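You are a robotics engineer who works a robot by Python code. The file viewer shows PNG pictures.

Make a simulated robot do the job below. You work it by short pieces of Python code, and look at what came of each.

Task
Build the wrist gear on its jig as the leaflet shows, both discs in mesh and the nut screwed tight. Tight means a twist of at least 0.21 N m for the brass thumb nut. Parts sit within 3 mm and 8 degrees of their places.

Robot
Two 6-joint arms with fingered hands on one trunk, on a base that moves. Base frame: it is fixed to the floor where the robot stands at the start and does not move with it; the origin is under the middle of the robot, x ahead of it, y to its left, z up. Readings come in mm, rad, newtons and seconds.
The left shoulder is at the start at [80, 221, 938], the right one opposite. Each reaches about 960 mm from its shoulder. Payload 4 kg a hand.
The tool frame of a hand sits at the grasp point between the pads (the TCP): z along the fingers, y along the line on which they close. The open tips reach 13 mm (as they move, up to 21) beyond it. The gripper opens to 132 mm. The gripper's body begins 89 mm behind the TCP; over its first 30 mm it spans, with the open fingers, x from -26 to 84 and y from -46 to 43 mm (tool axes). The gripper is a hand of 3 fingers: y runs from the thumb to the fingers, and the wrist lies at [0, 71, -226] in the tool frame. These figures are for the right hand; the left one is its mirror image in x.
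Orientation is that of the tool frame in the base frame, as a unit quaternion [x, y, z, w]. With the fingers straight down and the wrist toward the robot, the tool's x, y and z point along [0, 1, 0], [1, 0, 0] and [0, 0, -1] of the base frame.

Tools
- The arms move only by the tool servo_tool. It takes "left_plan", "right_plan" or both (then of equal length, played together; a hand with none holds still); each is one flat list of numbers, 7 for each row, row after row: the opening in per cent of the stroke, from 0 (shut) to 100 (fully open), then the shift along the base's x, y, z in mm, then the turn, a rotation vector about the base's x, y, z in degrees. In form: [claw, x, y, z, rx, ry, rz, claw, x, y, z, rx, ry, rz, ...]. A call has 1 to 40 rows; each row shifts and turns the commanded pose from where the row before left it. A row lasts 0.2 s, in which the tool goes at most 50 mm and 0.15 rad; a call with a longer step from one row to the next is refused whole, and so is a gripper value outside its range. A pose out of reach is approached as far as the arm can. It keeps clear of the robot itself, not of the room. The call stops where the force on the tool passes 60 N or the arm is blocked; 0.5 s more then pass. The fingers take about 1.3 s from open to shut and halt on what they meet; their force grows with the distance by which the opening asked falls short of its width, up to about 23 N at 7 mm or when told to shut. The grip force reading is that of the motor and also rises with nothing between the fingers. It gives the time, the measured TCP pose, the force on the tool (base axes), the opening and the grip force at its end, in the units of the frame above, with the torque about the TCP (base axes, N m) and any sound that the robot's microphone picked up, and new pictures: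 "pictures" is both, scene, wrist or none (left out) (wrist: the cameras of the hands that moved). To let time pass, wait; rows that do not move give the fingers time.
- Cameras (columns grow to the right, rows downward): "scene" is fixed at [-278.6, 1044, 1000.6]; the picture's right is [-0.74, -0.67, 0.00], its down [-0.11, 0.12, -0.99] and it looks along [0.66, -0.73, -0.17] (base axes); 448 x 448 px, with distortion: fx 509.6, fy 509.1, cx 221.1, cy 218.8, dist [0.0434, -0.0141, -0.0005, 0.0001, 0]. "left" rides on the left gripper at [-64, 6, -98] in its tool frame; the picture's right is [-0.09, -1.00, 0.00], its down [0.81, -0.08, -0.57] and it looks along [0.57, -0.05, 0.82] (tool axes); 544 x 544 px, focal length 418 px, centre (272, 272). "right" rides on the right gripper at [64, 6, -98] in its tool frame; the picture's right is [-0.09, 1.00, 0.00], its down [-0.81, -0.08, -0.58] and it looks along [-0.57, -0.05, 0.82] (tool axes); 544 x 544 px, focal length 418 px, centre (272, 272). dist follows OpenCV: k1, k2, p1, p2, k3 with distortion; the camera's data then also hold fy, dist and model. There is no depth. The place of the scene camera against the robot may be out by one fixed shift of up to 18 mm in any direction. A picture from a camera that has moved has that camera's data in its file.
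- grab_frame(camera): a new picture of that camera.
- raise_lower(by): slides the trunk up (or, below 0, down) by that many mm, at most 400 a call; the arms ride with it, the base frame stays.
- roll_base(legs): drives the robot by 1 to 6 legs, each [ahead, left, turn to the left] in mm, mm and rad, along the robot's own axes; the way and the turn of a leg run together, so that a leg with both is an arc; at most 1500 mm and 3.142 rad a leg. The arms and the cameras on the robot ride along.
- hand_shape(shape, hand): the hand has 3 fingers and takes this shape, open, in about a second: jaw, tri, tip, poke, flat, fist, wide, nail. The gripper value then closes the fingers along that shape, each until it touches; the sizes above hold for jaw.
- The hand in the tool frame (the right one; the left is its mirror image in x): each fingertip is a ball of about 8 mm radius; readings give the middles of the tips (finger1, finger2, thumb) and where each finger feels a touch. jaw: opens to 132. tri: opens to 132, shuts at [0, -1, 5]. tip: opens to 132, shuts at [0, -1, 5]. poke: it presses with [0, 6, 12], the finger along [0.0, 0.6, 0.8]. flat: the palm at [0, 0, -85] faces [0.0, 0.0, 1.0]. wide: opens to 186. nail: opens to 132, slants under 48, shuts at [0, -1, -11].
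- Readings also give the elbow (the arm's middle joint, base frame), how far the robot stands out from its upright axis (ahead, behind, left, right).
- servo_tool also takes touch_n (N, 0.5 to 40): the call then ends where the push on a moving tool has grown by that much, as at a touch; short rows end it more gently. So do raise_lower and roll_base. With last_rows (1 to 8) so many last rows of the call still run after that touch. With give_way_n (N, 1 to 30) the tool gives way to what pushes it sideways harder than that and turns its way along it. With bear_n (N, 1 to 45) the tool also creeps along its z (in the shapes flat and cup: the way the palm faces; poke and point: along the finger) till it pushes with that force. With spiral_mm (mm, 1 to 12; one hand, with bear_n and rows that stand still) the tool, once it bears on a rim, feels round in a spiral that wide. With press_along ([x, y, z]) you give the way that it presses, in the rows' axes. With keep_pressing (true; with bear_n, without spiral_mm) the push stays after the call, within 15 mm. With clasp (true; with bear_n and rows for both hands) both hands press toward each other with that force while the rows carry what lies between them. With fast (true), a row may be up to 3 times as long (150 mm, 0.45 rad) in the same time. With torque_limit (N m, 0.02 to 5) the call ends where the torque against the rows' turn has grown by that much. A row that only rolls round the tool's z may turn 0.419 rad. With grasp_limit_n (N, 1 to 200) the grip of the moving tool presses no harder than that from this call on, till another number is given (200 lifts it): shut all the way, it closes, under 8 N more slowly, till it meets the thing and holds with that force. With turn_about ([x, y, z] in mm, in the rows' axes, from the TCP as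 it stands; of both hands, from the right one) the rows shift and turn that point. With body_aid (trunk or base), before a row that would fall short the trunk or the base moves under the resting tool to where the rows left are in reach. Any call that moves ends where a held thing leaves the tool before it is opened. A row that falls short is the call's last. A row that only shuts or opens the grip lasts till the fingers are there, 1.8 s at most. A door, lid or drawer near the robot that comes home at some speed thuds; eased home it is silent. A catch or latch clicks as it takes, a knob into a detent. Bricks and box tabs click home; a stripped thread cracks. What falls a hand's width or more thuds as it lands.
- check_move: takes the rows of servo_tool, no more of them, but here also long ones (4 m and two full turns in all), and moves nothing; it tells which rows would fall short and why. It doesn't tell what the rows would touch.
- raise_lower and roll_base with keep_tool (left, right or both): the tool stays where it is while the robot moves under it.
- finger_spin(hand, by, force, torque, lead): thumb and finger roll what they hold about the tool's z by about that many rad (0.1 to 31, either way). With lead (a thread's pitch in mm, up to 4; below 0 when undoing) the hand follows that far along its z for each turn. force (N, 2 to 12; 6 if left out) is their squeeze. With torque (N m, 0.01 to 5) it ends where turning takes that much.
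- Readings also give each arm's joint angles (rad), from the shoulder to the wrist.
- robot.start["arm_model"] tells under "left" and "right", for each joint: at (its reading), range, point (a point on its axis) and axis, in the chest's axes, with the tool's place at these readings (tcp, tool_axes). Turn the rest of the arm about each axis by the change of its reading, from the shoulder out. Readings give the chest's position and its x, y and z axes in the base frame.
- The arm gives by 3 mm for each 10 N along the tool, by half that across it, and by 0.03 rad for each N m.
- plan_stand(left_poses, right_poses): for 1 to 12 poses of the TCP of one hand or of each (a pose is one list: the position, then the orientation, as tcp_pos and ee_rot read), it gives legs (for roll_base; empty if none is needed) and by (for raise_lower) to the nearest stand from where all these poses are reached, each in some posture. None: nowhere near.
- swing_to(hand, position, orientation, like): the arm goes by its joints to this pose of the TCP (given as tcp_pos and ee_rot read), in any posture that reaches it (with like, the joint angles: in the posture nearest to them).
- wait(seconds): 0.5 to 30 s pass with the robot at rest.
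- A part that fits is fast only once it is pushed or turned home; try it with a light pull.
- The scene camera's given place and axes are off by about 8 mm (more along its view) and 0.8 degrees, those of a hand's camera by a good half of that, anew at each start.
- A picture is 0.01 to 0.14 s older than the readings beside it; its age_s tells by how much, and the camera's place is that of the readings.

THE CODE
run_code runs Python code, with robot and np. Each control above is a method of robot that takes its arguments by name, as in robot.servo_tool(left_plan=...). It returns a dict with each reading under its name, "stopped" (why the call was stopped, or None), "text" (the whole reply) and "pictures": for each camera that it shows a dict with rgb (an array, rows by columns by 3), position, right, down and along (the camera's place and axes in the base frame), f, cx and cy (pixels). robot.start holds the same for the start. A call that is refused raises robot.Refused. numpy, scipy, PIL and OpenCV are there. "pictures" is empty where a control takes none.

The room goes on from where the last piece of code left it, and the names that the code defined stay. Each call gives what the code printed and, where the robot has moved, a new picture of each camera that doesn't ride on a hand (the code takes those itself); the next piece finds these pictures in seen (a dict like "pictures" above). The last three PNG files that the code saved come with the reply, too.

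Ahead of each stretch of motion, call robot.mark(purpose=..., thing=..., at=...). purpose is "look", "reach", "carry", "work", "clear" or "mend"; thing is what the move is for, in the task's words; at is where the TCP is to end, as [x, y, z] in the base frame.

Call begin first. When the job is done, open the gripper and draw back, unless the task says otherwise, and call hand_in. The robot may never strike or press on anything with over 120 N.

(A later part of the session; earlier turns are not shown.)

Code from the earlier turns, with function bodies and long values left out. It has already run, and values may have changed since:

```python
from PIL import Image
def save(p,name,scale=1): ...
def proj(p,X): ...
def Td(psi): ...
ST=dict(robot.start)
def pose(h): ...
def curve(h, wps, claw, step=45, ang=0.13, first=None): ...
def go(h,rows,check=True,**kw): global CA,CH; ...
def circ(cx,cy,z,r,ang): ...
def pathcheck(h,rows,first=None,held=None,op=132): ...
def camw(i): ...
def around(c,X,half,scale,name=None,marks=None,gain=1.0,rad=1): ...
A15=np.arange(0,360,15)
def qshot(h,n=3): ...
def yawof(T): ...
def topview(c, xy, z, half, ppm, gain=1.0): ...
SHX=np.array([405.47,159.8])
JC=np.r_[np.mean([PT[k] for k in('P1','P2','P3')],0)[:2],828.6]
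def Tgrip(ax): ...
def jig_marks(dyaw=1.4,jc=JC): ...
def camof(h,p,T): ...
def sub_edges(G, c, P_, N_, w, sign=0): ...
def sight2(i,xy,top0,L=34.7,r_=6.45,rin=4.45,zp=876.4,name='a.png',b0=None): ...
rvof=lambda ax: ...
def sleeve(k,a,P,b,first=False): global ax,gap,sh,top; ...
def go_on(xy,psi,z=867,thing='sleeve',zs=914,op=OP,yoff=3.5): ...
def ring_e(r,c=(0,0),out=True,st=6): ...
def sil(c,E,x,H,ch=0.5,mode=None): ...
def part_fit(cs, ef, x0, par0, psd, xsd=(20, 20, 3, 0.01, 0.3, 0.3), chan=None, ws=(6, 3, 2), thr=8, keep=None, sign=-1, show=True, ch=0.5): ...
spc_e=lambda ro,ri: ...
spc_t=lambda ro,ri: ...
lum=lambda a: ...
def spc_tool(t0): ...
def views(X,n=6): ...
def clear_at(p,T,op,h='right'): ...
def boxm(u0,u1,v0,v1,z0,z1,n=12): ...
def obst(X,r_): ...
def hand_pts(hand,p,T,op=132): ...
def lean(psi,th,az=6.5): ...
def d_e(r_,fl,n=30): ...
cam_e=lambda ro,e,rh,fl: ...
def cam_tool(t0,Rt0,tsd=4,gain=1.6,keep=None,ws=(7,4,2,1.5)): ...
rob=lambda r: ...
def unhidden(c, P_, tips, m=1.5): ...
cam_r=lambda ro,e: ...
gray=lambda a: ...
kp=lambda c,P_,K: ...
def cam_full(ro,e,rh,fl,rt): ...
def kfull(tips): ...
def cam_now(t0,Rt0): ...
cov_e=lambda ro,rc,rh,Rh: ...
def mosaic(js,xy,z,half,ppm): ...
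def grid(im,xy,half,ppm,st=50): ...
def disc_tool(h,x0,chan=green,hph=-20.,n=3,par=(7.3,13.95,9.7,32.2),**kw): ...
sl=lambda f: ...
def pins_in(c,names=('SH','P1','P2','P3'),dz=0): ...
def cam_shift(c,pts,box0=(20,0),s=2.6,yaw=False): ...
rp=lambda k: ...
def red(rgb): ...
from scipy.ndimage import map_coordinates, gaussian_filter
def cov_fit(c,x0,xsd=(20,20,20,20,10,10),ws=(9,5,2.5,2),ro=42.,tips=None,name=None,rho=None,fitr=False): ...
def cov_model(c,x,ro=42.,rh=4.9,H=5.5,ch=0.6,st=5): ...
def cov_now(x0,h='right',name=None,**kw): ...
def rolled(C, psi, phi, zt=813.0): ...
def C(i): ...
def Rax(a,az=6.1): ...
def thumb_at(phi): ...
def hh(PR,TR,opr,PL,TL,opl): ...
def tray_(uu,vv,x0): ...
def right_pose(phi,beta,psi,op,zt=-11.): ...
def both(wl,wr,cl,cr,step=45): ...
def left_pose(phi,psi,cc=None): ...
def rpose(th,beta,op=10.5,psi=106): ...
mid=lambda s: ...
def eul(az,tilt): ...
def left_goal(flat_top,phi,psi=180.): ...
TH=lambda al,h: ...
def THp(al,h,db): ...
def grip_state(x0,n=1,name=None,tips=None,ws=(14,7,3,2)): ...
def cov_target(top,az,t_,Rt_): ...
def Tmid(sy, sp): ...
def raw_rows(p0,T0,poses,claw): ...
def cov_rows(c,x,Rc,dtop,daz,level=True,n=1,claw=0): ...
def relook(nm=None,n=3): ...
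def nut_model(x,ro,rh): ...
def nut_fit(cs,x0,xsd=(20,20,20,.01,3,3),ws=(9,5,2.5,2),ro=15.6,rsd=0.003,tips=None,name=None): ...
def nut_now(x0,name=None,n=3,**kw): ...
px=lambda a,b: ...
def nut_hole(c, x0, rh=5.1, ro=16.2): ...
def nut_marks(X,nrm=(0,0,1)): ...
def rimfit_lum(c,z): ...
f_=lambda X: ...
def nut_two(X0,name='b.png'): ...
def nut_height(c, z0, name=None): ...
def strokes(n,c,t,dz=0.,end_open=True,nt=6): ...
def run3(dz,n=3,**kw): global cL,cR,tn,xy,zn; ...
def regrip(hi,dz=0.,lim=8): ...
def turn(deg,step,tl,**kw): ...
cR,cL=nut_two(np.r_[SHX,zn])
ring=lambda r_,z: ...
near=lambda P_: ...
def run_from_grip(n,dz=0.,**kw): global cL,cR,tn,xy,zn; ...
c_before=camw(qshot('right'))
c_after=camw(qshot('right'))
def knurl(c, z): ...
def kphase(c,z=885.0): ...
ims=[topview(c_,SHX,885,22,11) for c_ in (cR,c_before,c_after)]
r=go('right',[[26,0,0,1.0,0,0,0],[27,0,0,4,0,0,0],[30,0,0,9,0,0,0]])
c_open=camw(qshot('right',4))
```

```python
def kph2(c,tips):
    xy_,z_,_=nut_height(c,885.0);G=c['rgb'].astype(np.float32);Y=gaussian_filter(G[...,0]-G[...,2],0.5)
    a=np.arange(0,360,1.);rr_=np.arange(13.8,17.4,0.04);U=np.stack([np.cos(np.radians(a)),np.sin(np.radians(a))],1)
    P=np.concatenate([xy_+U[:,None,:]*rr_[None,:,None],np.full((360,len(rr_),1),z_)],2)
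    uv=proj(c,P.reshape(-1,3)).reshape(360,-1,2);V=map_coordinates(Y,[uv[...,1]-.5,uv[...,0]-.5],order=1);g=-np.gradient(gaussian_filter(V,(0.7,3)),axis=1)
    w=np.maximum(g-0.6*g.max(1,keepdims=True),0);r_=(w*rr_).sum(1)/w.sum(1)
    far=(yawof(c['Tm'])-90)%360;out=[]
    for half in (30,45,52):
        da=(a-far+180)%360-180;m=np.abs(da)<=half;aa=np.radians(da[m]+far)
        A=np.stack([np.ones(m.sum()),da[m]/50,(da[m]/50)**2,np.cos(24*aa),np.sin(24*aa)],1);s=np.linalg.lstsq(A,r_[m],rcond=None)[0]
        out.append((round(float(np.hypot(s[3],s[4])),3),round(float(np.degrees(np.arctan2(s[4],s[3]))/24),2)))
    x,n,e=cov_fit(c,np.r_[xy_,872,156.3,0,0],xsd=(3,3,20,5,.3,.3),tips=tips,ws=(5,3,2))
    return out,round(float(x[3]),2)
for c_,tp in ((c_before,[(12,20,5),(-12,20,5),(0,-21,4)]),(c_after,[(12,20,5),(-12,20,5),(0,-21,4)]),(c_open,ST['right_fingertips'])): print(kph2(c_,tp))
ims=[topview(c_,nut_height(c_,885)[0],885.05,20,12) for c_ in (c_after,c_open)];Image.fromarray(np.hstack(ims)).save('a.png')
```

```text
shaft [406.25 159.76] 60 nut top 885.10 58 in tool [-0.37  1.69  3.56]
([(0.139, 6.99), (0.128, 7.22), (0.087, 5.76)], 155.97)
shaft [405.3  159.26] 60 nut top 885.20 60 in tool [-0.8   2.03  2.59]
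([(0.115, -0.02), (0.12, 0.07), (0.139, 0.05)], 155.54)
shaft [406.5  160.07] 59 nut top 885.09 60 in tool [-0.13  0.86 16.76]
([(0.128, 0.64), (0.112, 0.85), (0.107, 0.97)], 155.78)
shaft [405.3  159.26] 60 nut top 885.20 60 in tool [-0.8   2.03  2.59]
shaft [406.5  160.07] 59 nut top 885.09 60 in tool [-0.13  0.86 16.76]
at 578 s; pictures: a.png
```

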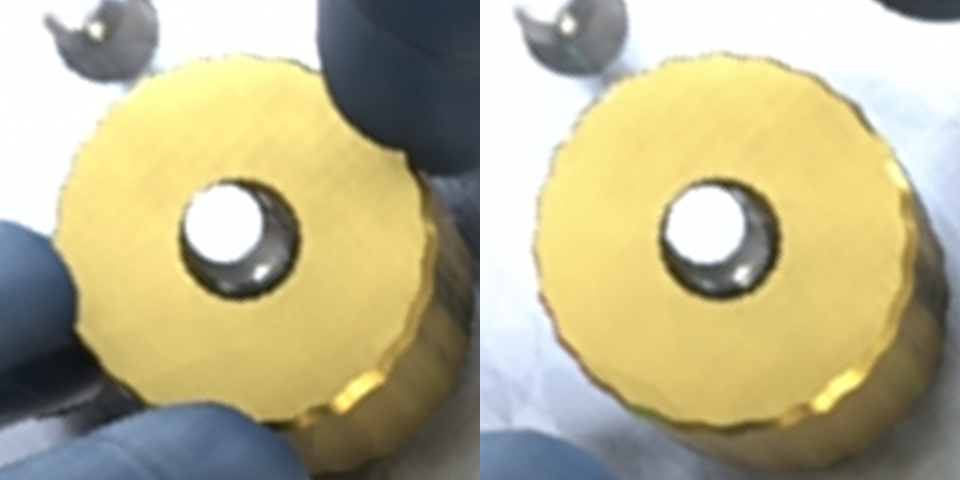

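```python
p,T=pose('right')
rows=curve('right',[(p+[0,-3,28],Td(142)),(np.array([408,90,965.]),Td(152)),(np.array([410,10,985.]),Td(160))],lambda s:30+70*min(1,1.3*s),step=40)
pathcheck('right',rows)
robot.mark(purpose='clear',thing='wrist gear',at=[410,10,985])
r=go('right',rows)
iR=qshot('right',4);iL=qshot('left',4);cR=camw(iR);cL=camw(iL)
save(cR,'a.png',2);save(cL,'c.png',2)
mk=np.r_[jig_marks(),circ(*SHX,871.4,42,A15)]
around(cL,np.r_[JC[:2],855],110,4.6,'b.png',gain=1.3);
```

```text
[407. 154. 935.] {'leaf': 266, 'chip': 491, 'rack': 272}
[407. 121. 954.] {'leaf': 274, 'chip': 473, 'rack': 246}
[408.  84. 967.] {'leaf': 280, 'chip': 452, 'rack': 218}
[409.  48. 978.] {'leaf': 285, 'chip': 432, 'rack': 192}
[410.  10. 985.] {'leaf': 289, 'chip': 411, 'rack': 165}
t 580.5 stopped None
  right pos [410.5   8.  987.3] yaw 160.0 z [-0.003  0.    -1.   ] F [0.2, 0.2, 0.9] M [-0.03, -0.06, -0.02] open 131.5 gf 0.0 q [-0.77  0.09  0.    2.14  2.5   1.82  0.82]
at 581 s; pictures: scene, a.png, c.png, b.png
```

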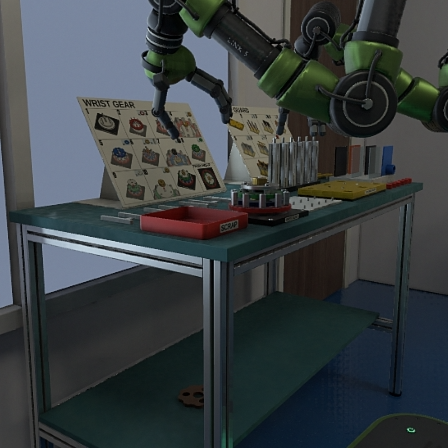

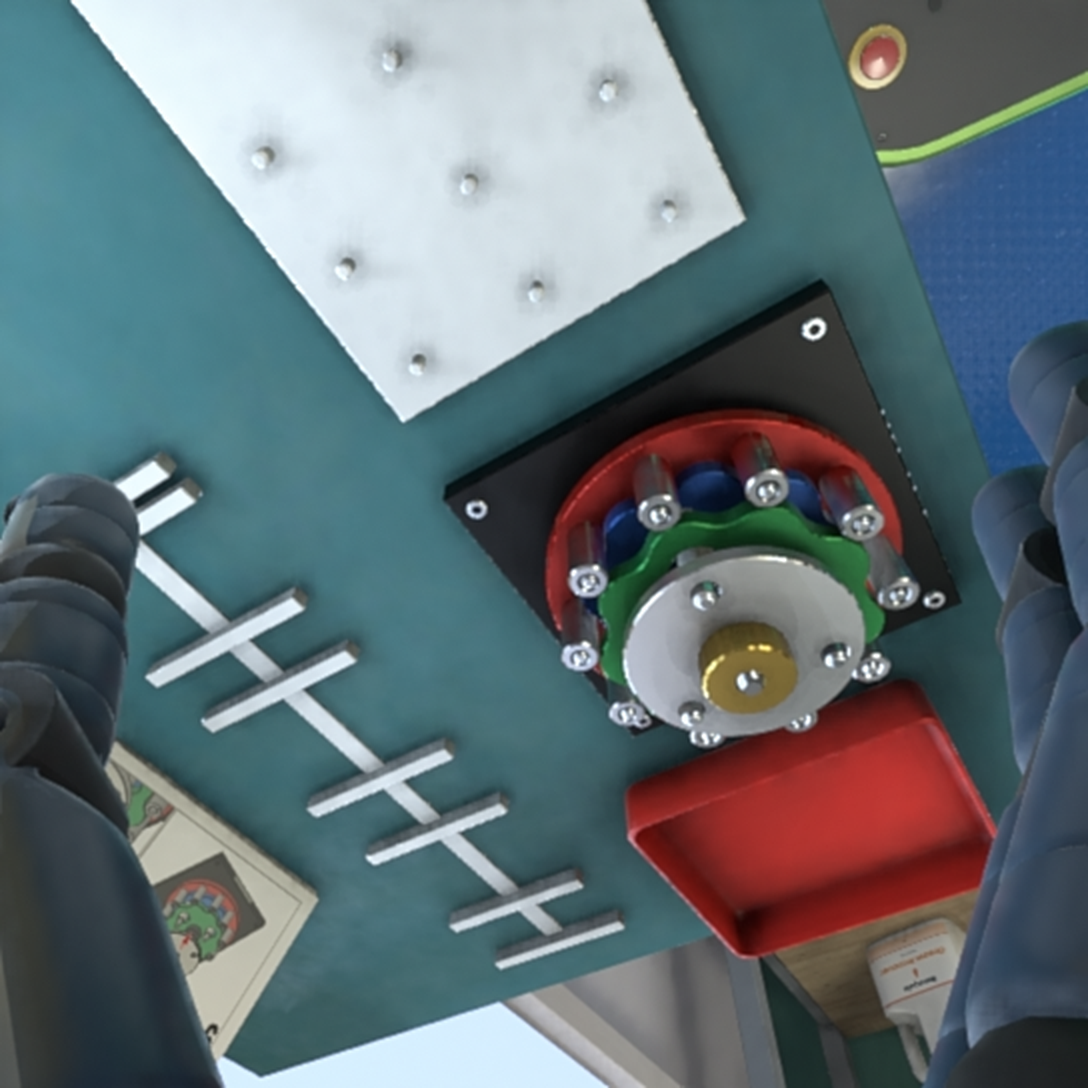

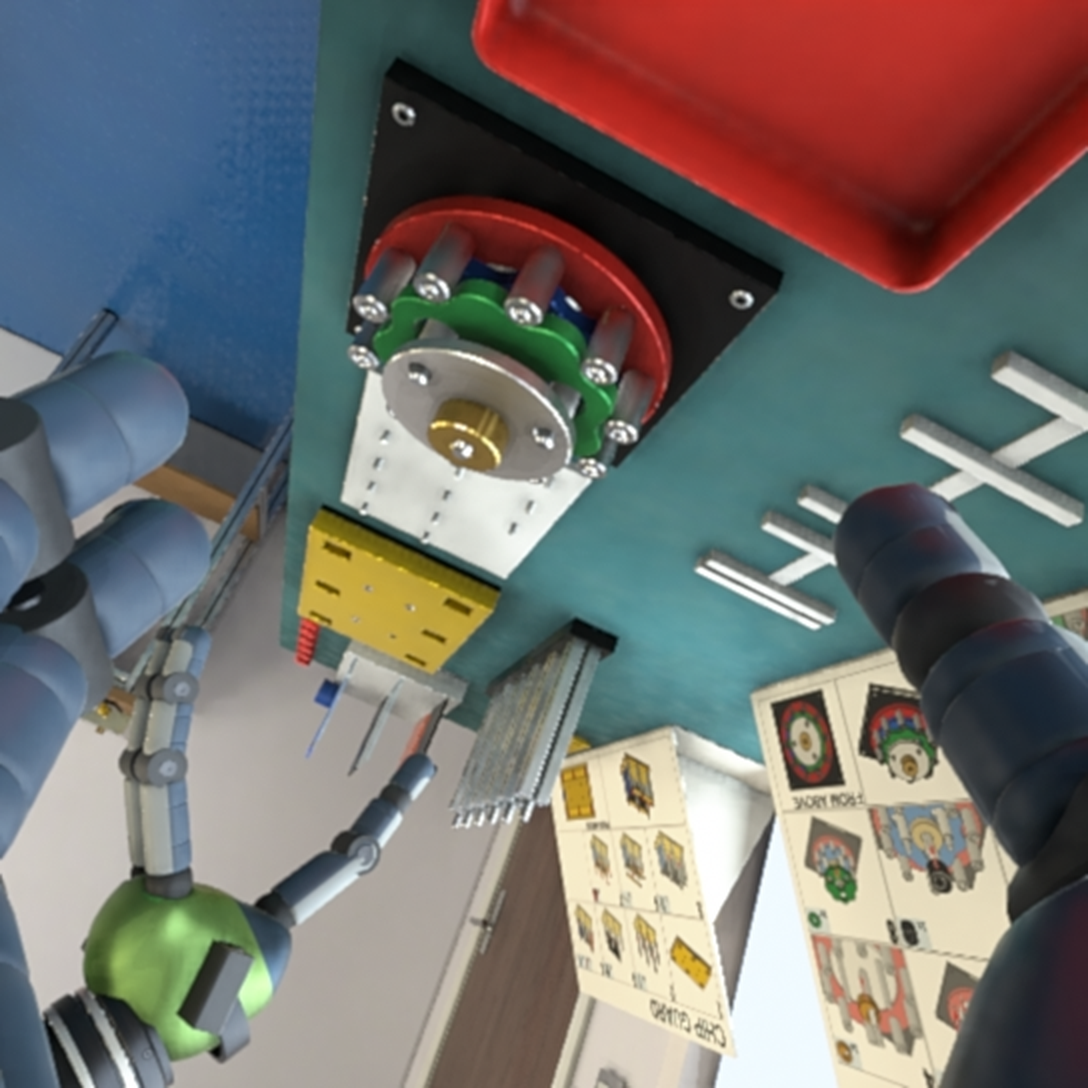

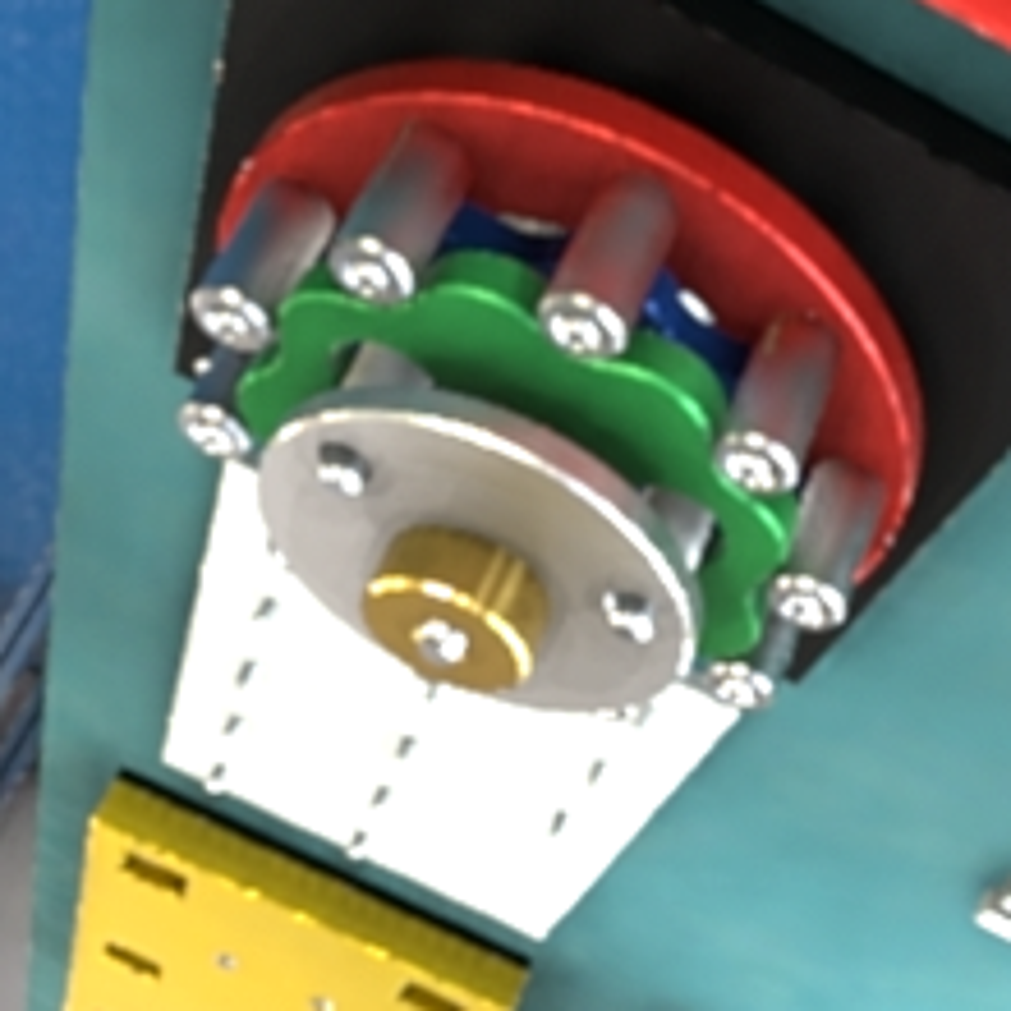

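```python
from PIL import Image
ims=[]
for c in ["scene","left","right"]:
    r=robot.grab_frame(camera=c)
    p=r["pictures"][c]
    im=Image.fromarray(np.asarray(p["rgb"]).astype(np.uint8))
    im=im.resize((im.width*2,im.height*2),Image.LANCZOS)
    im.save(f"final_{c}.png")
print(r["text"][:1500])
```

```text
taken
at 581 s; pictures: final_scene.png, final_left.png, final_right.png
```

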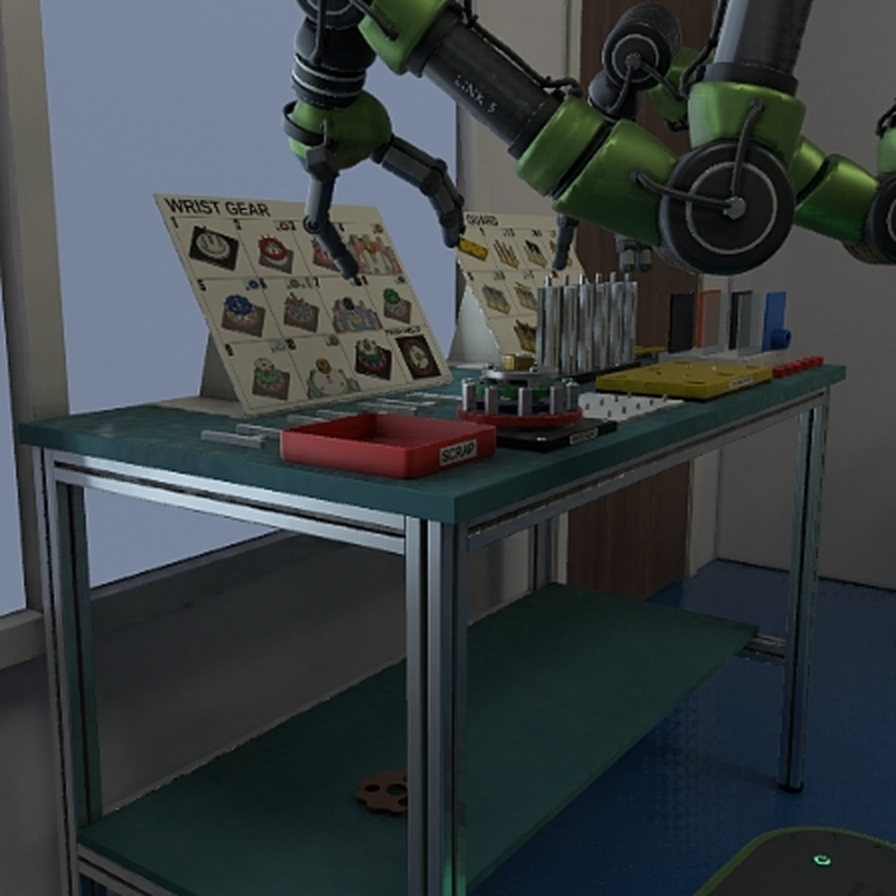

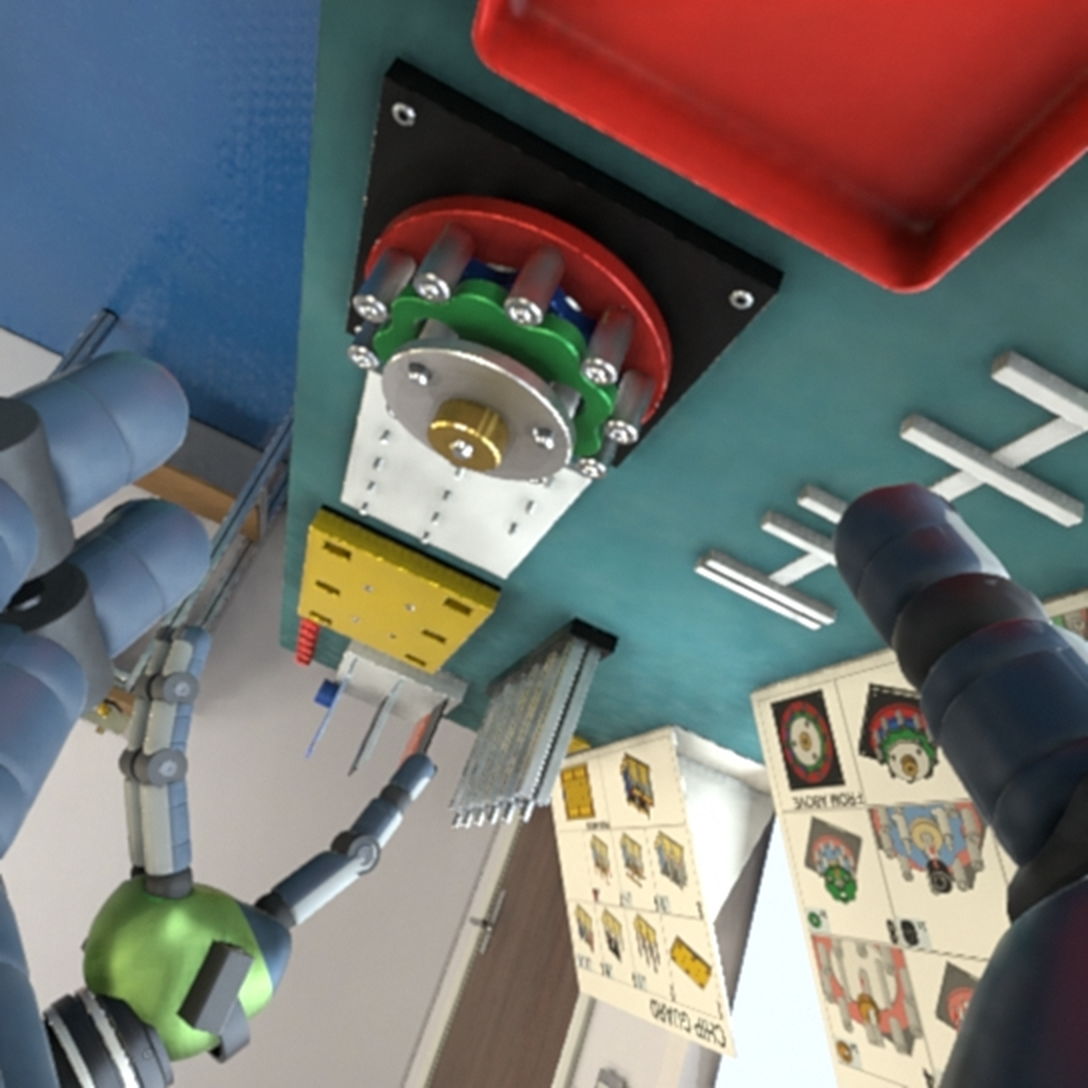

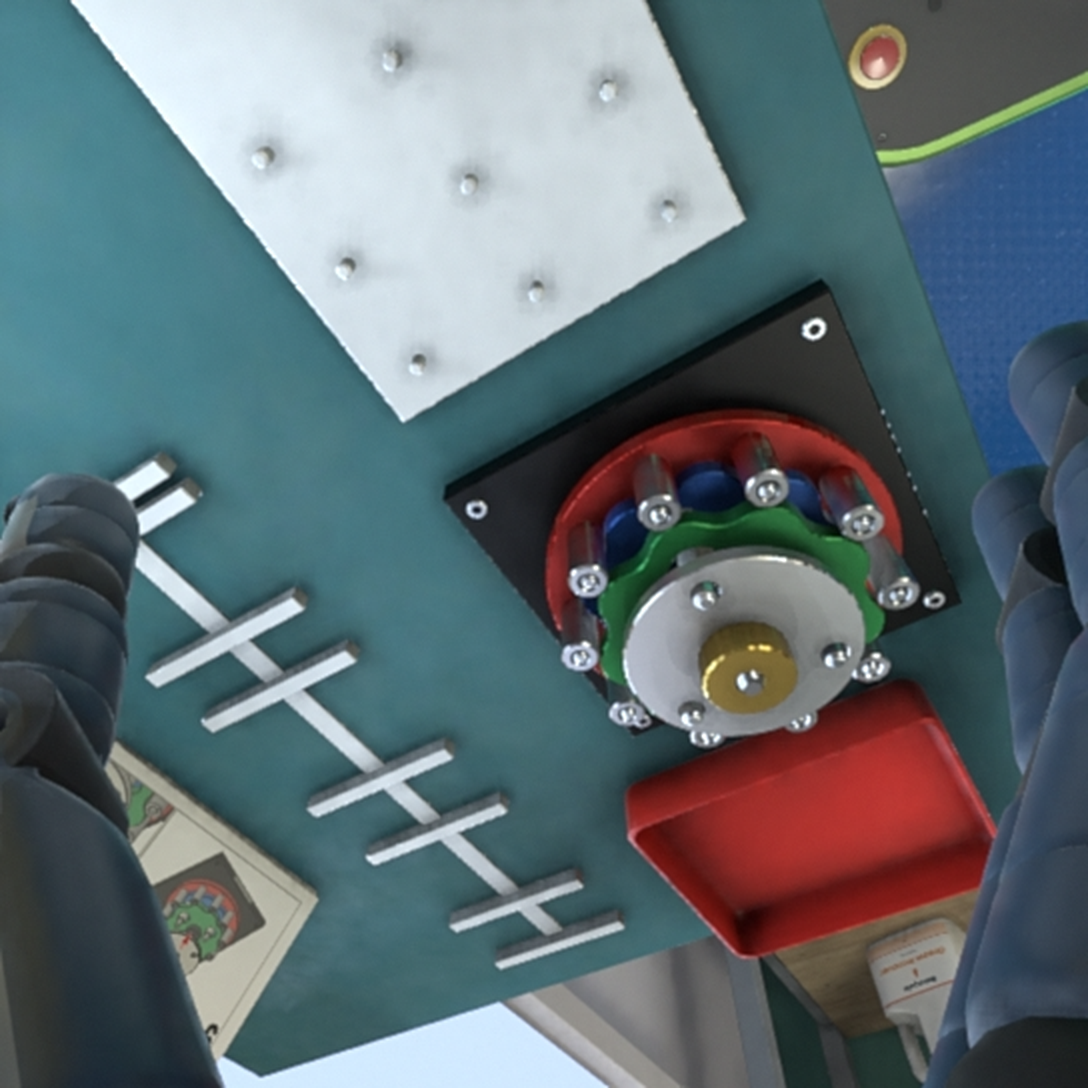

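Request:
hand_in()

```text
Handed in.
```

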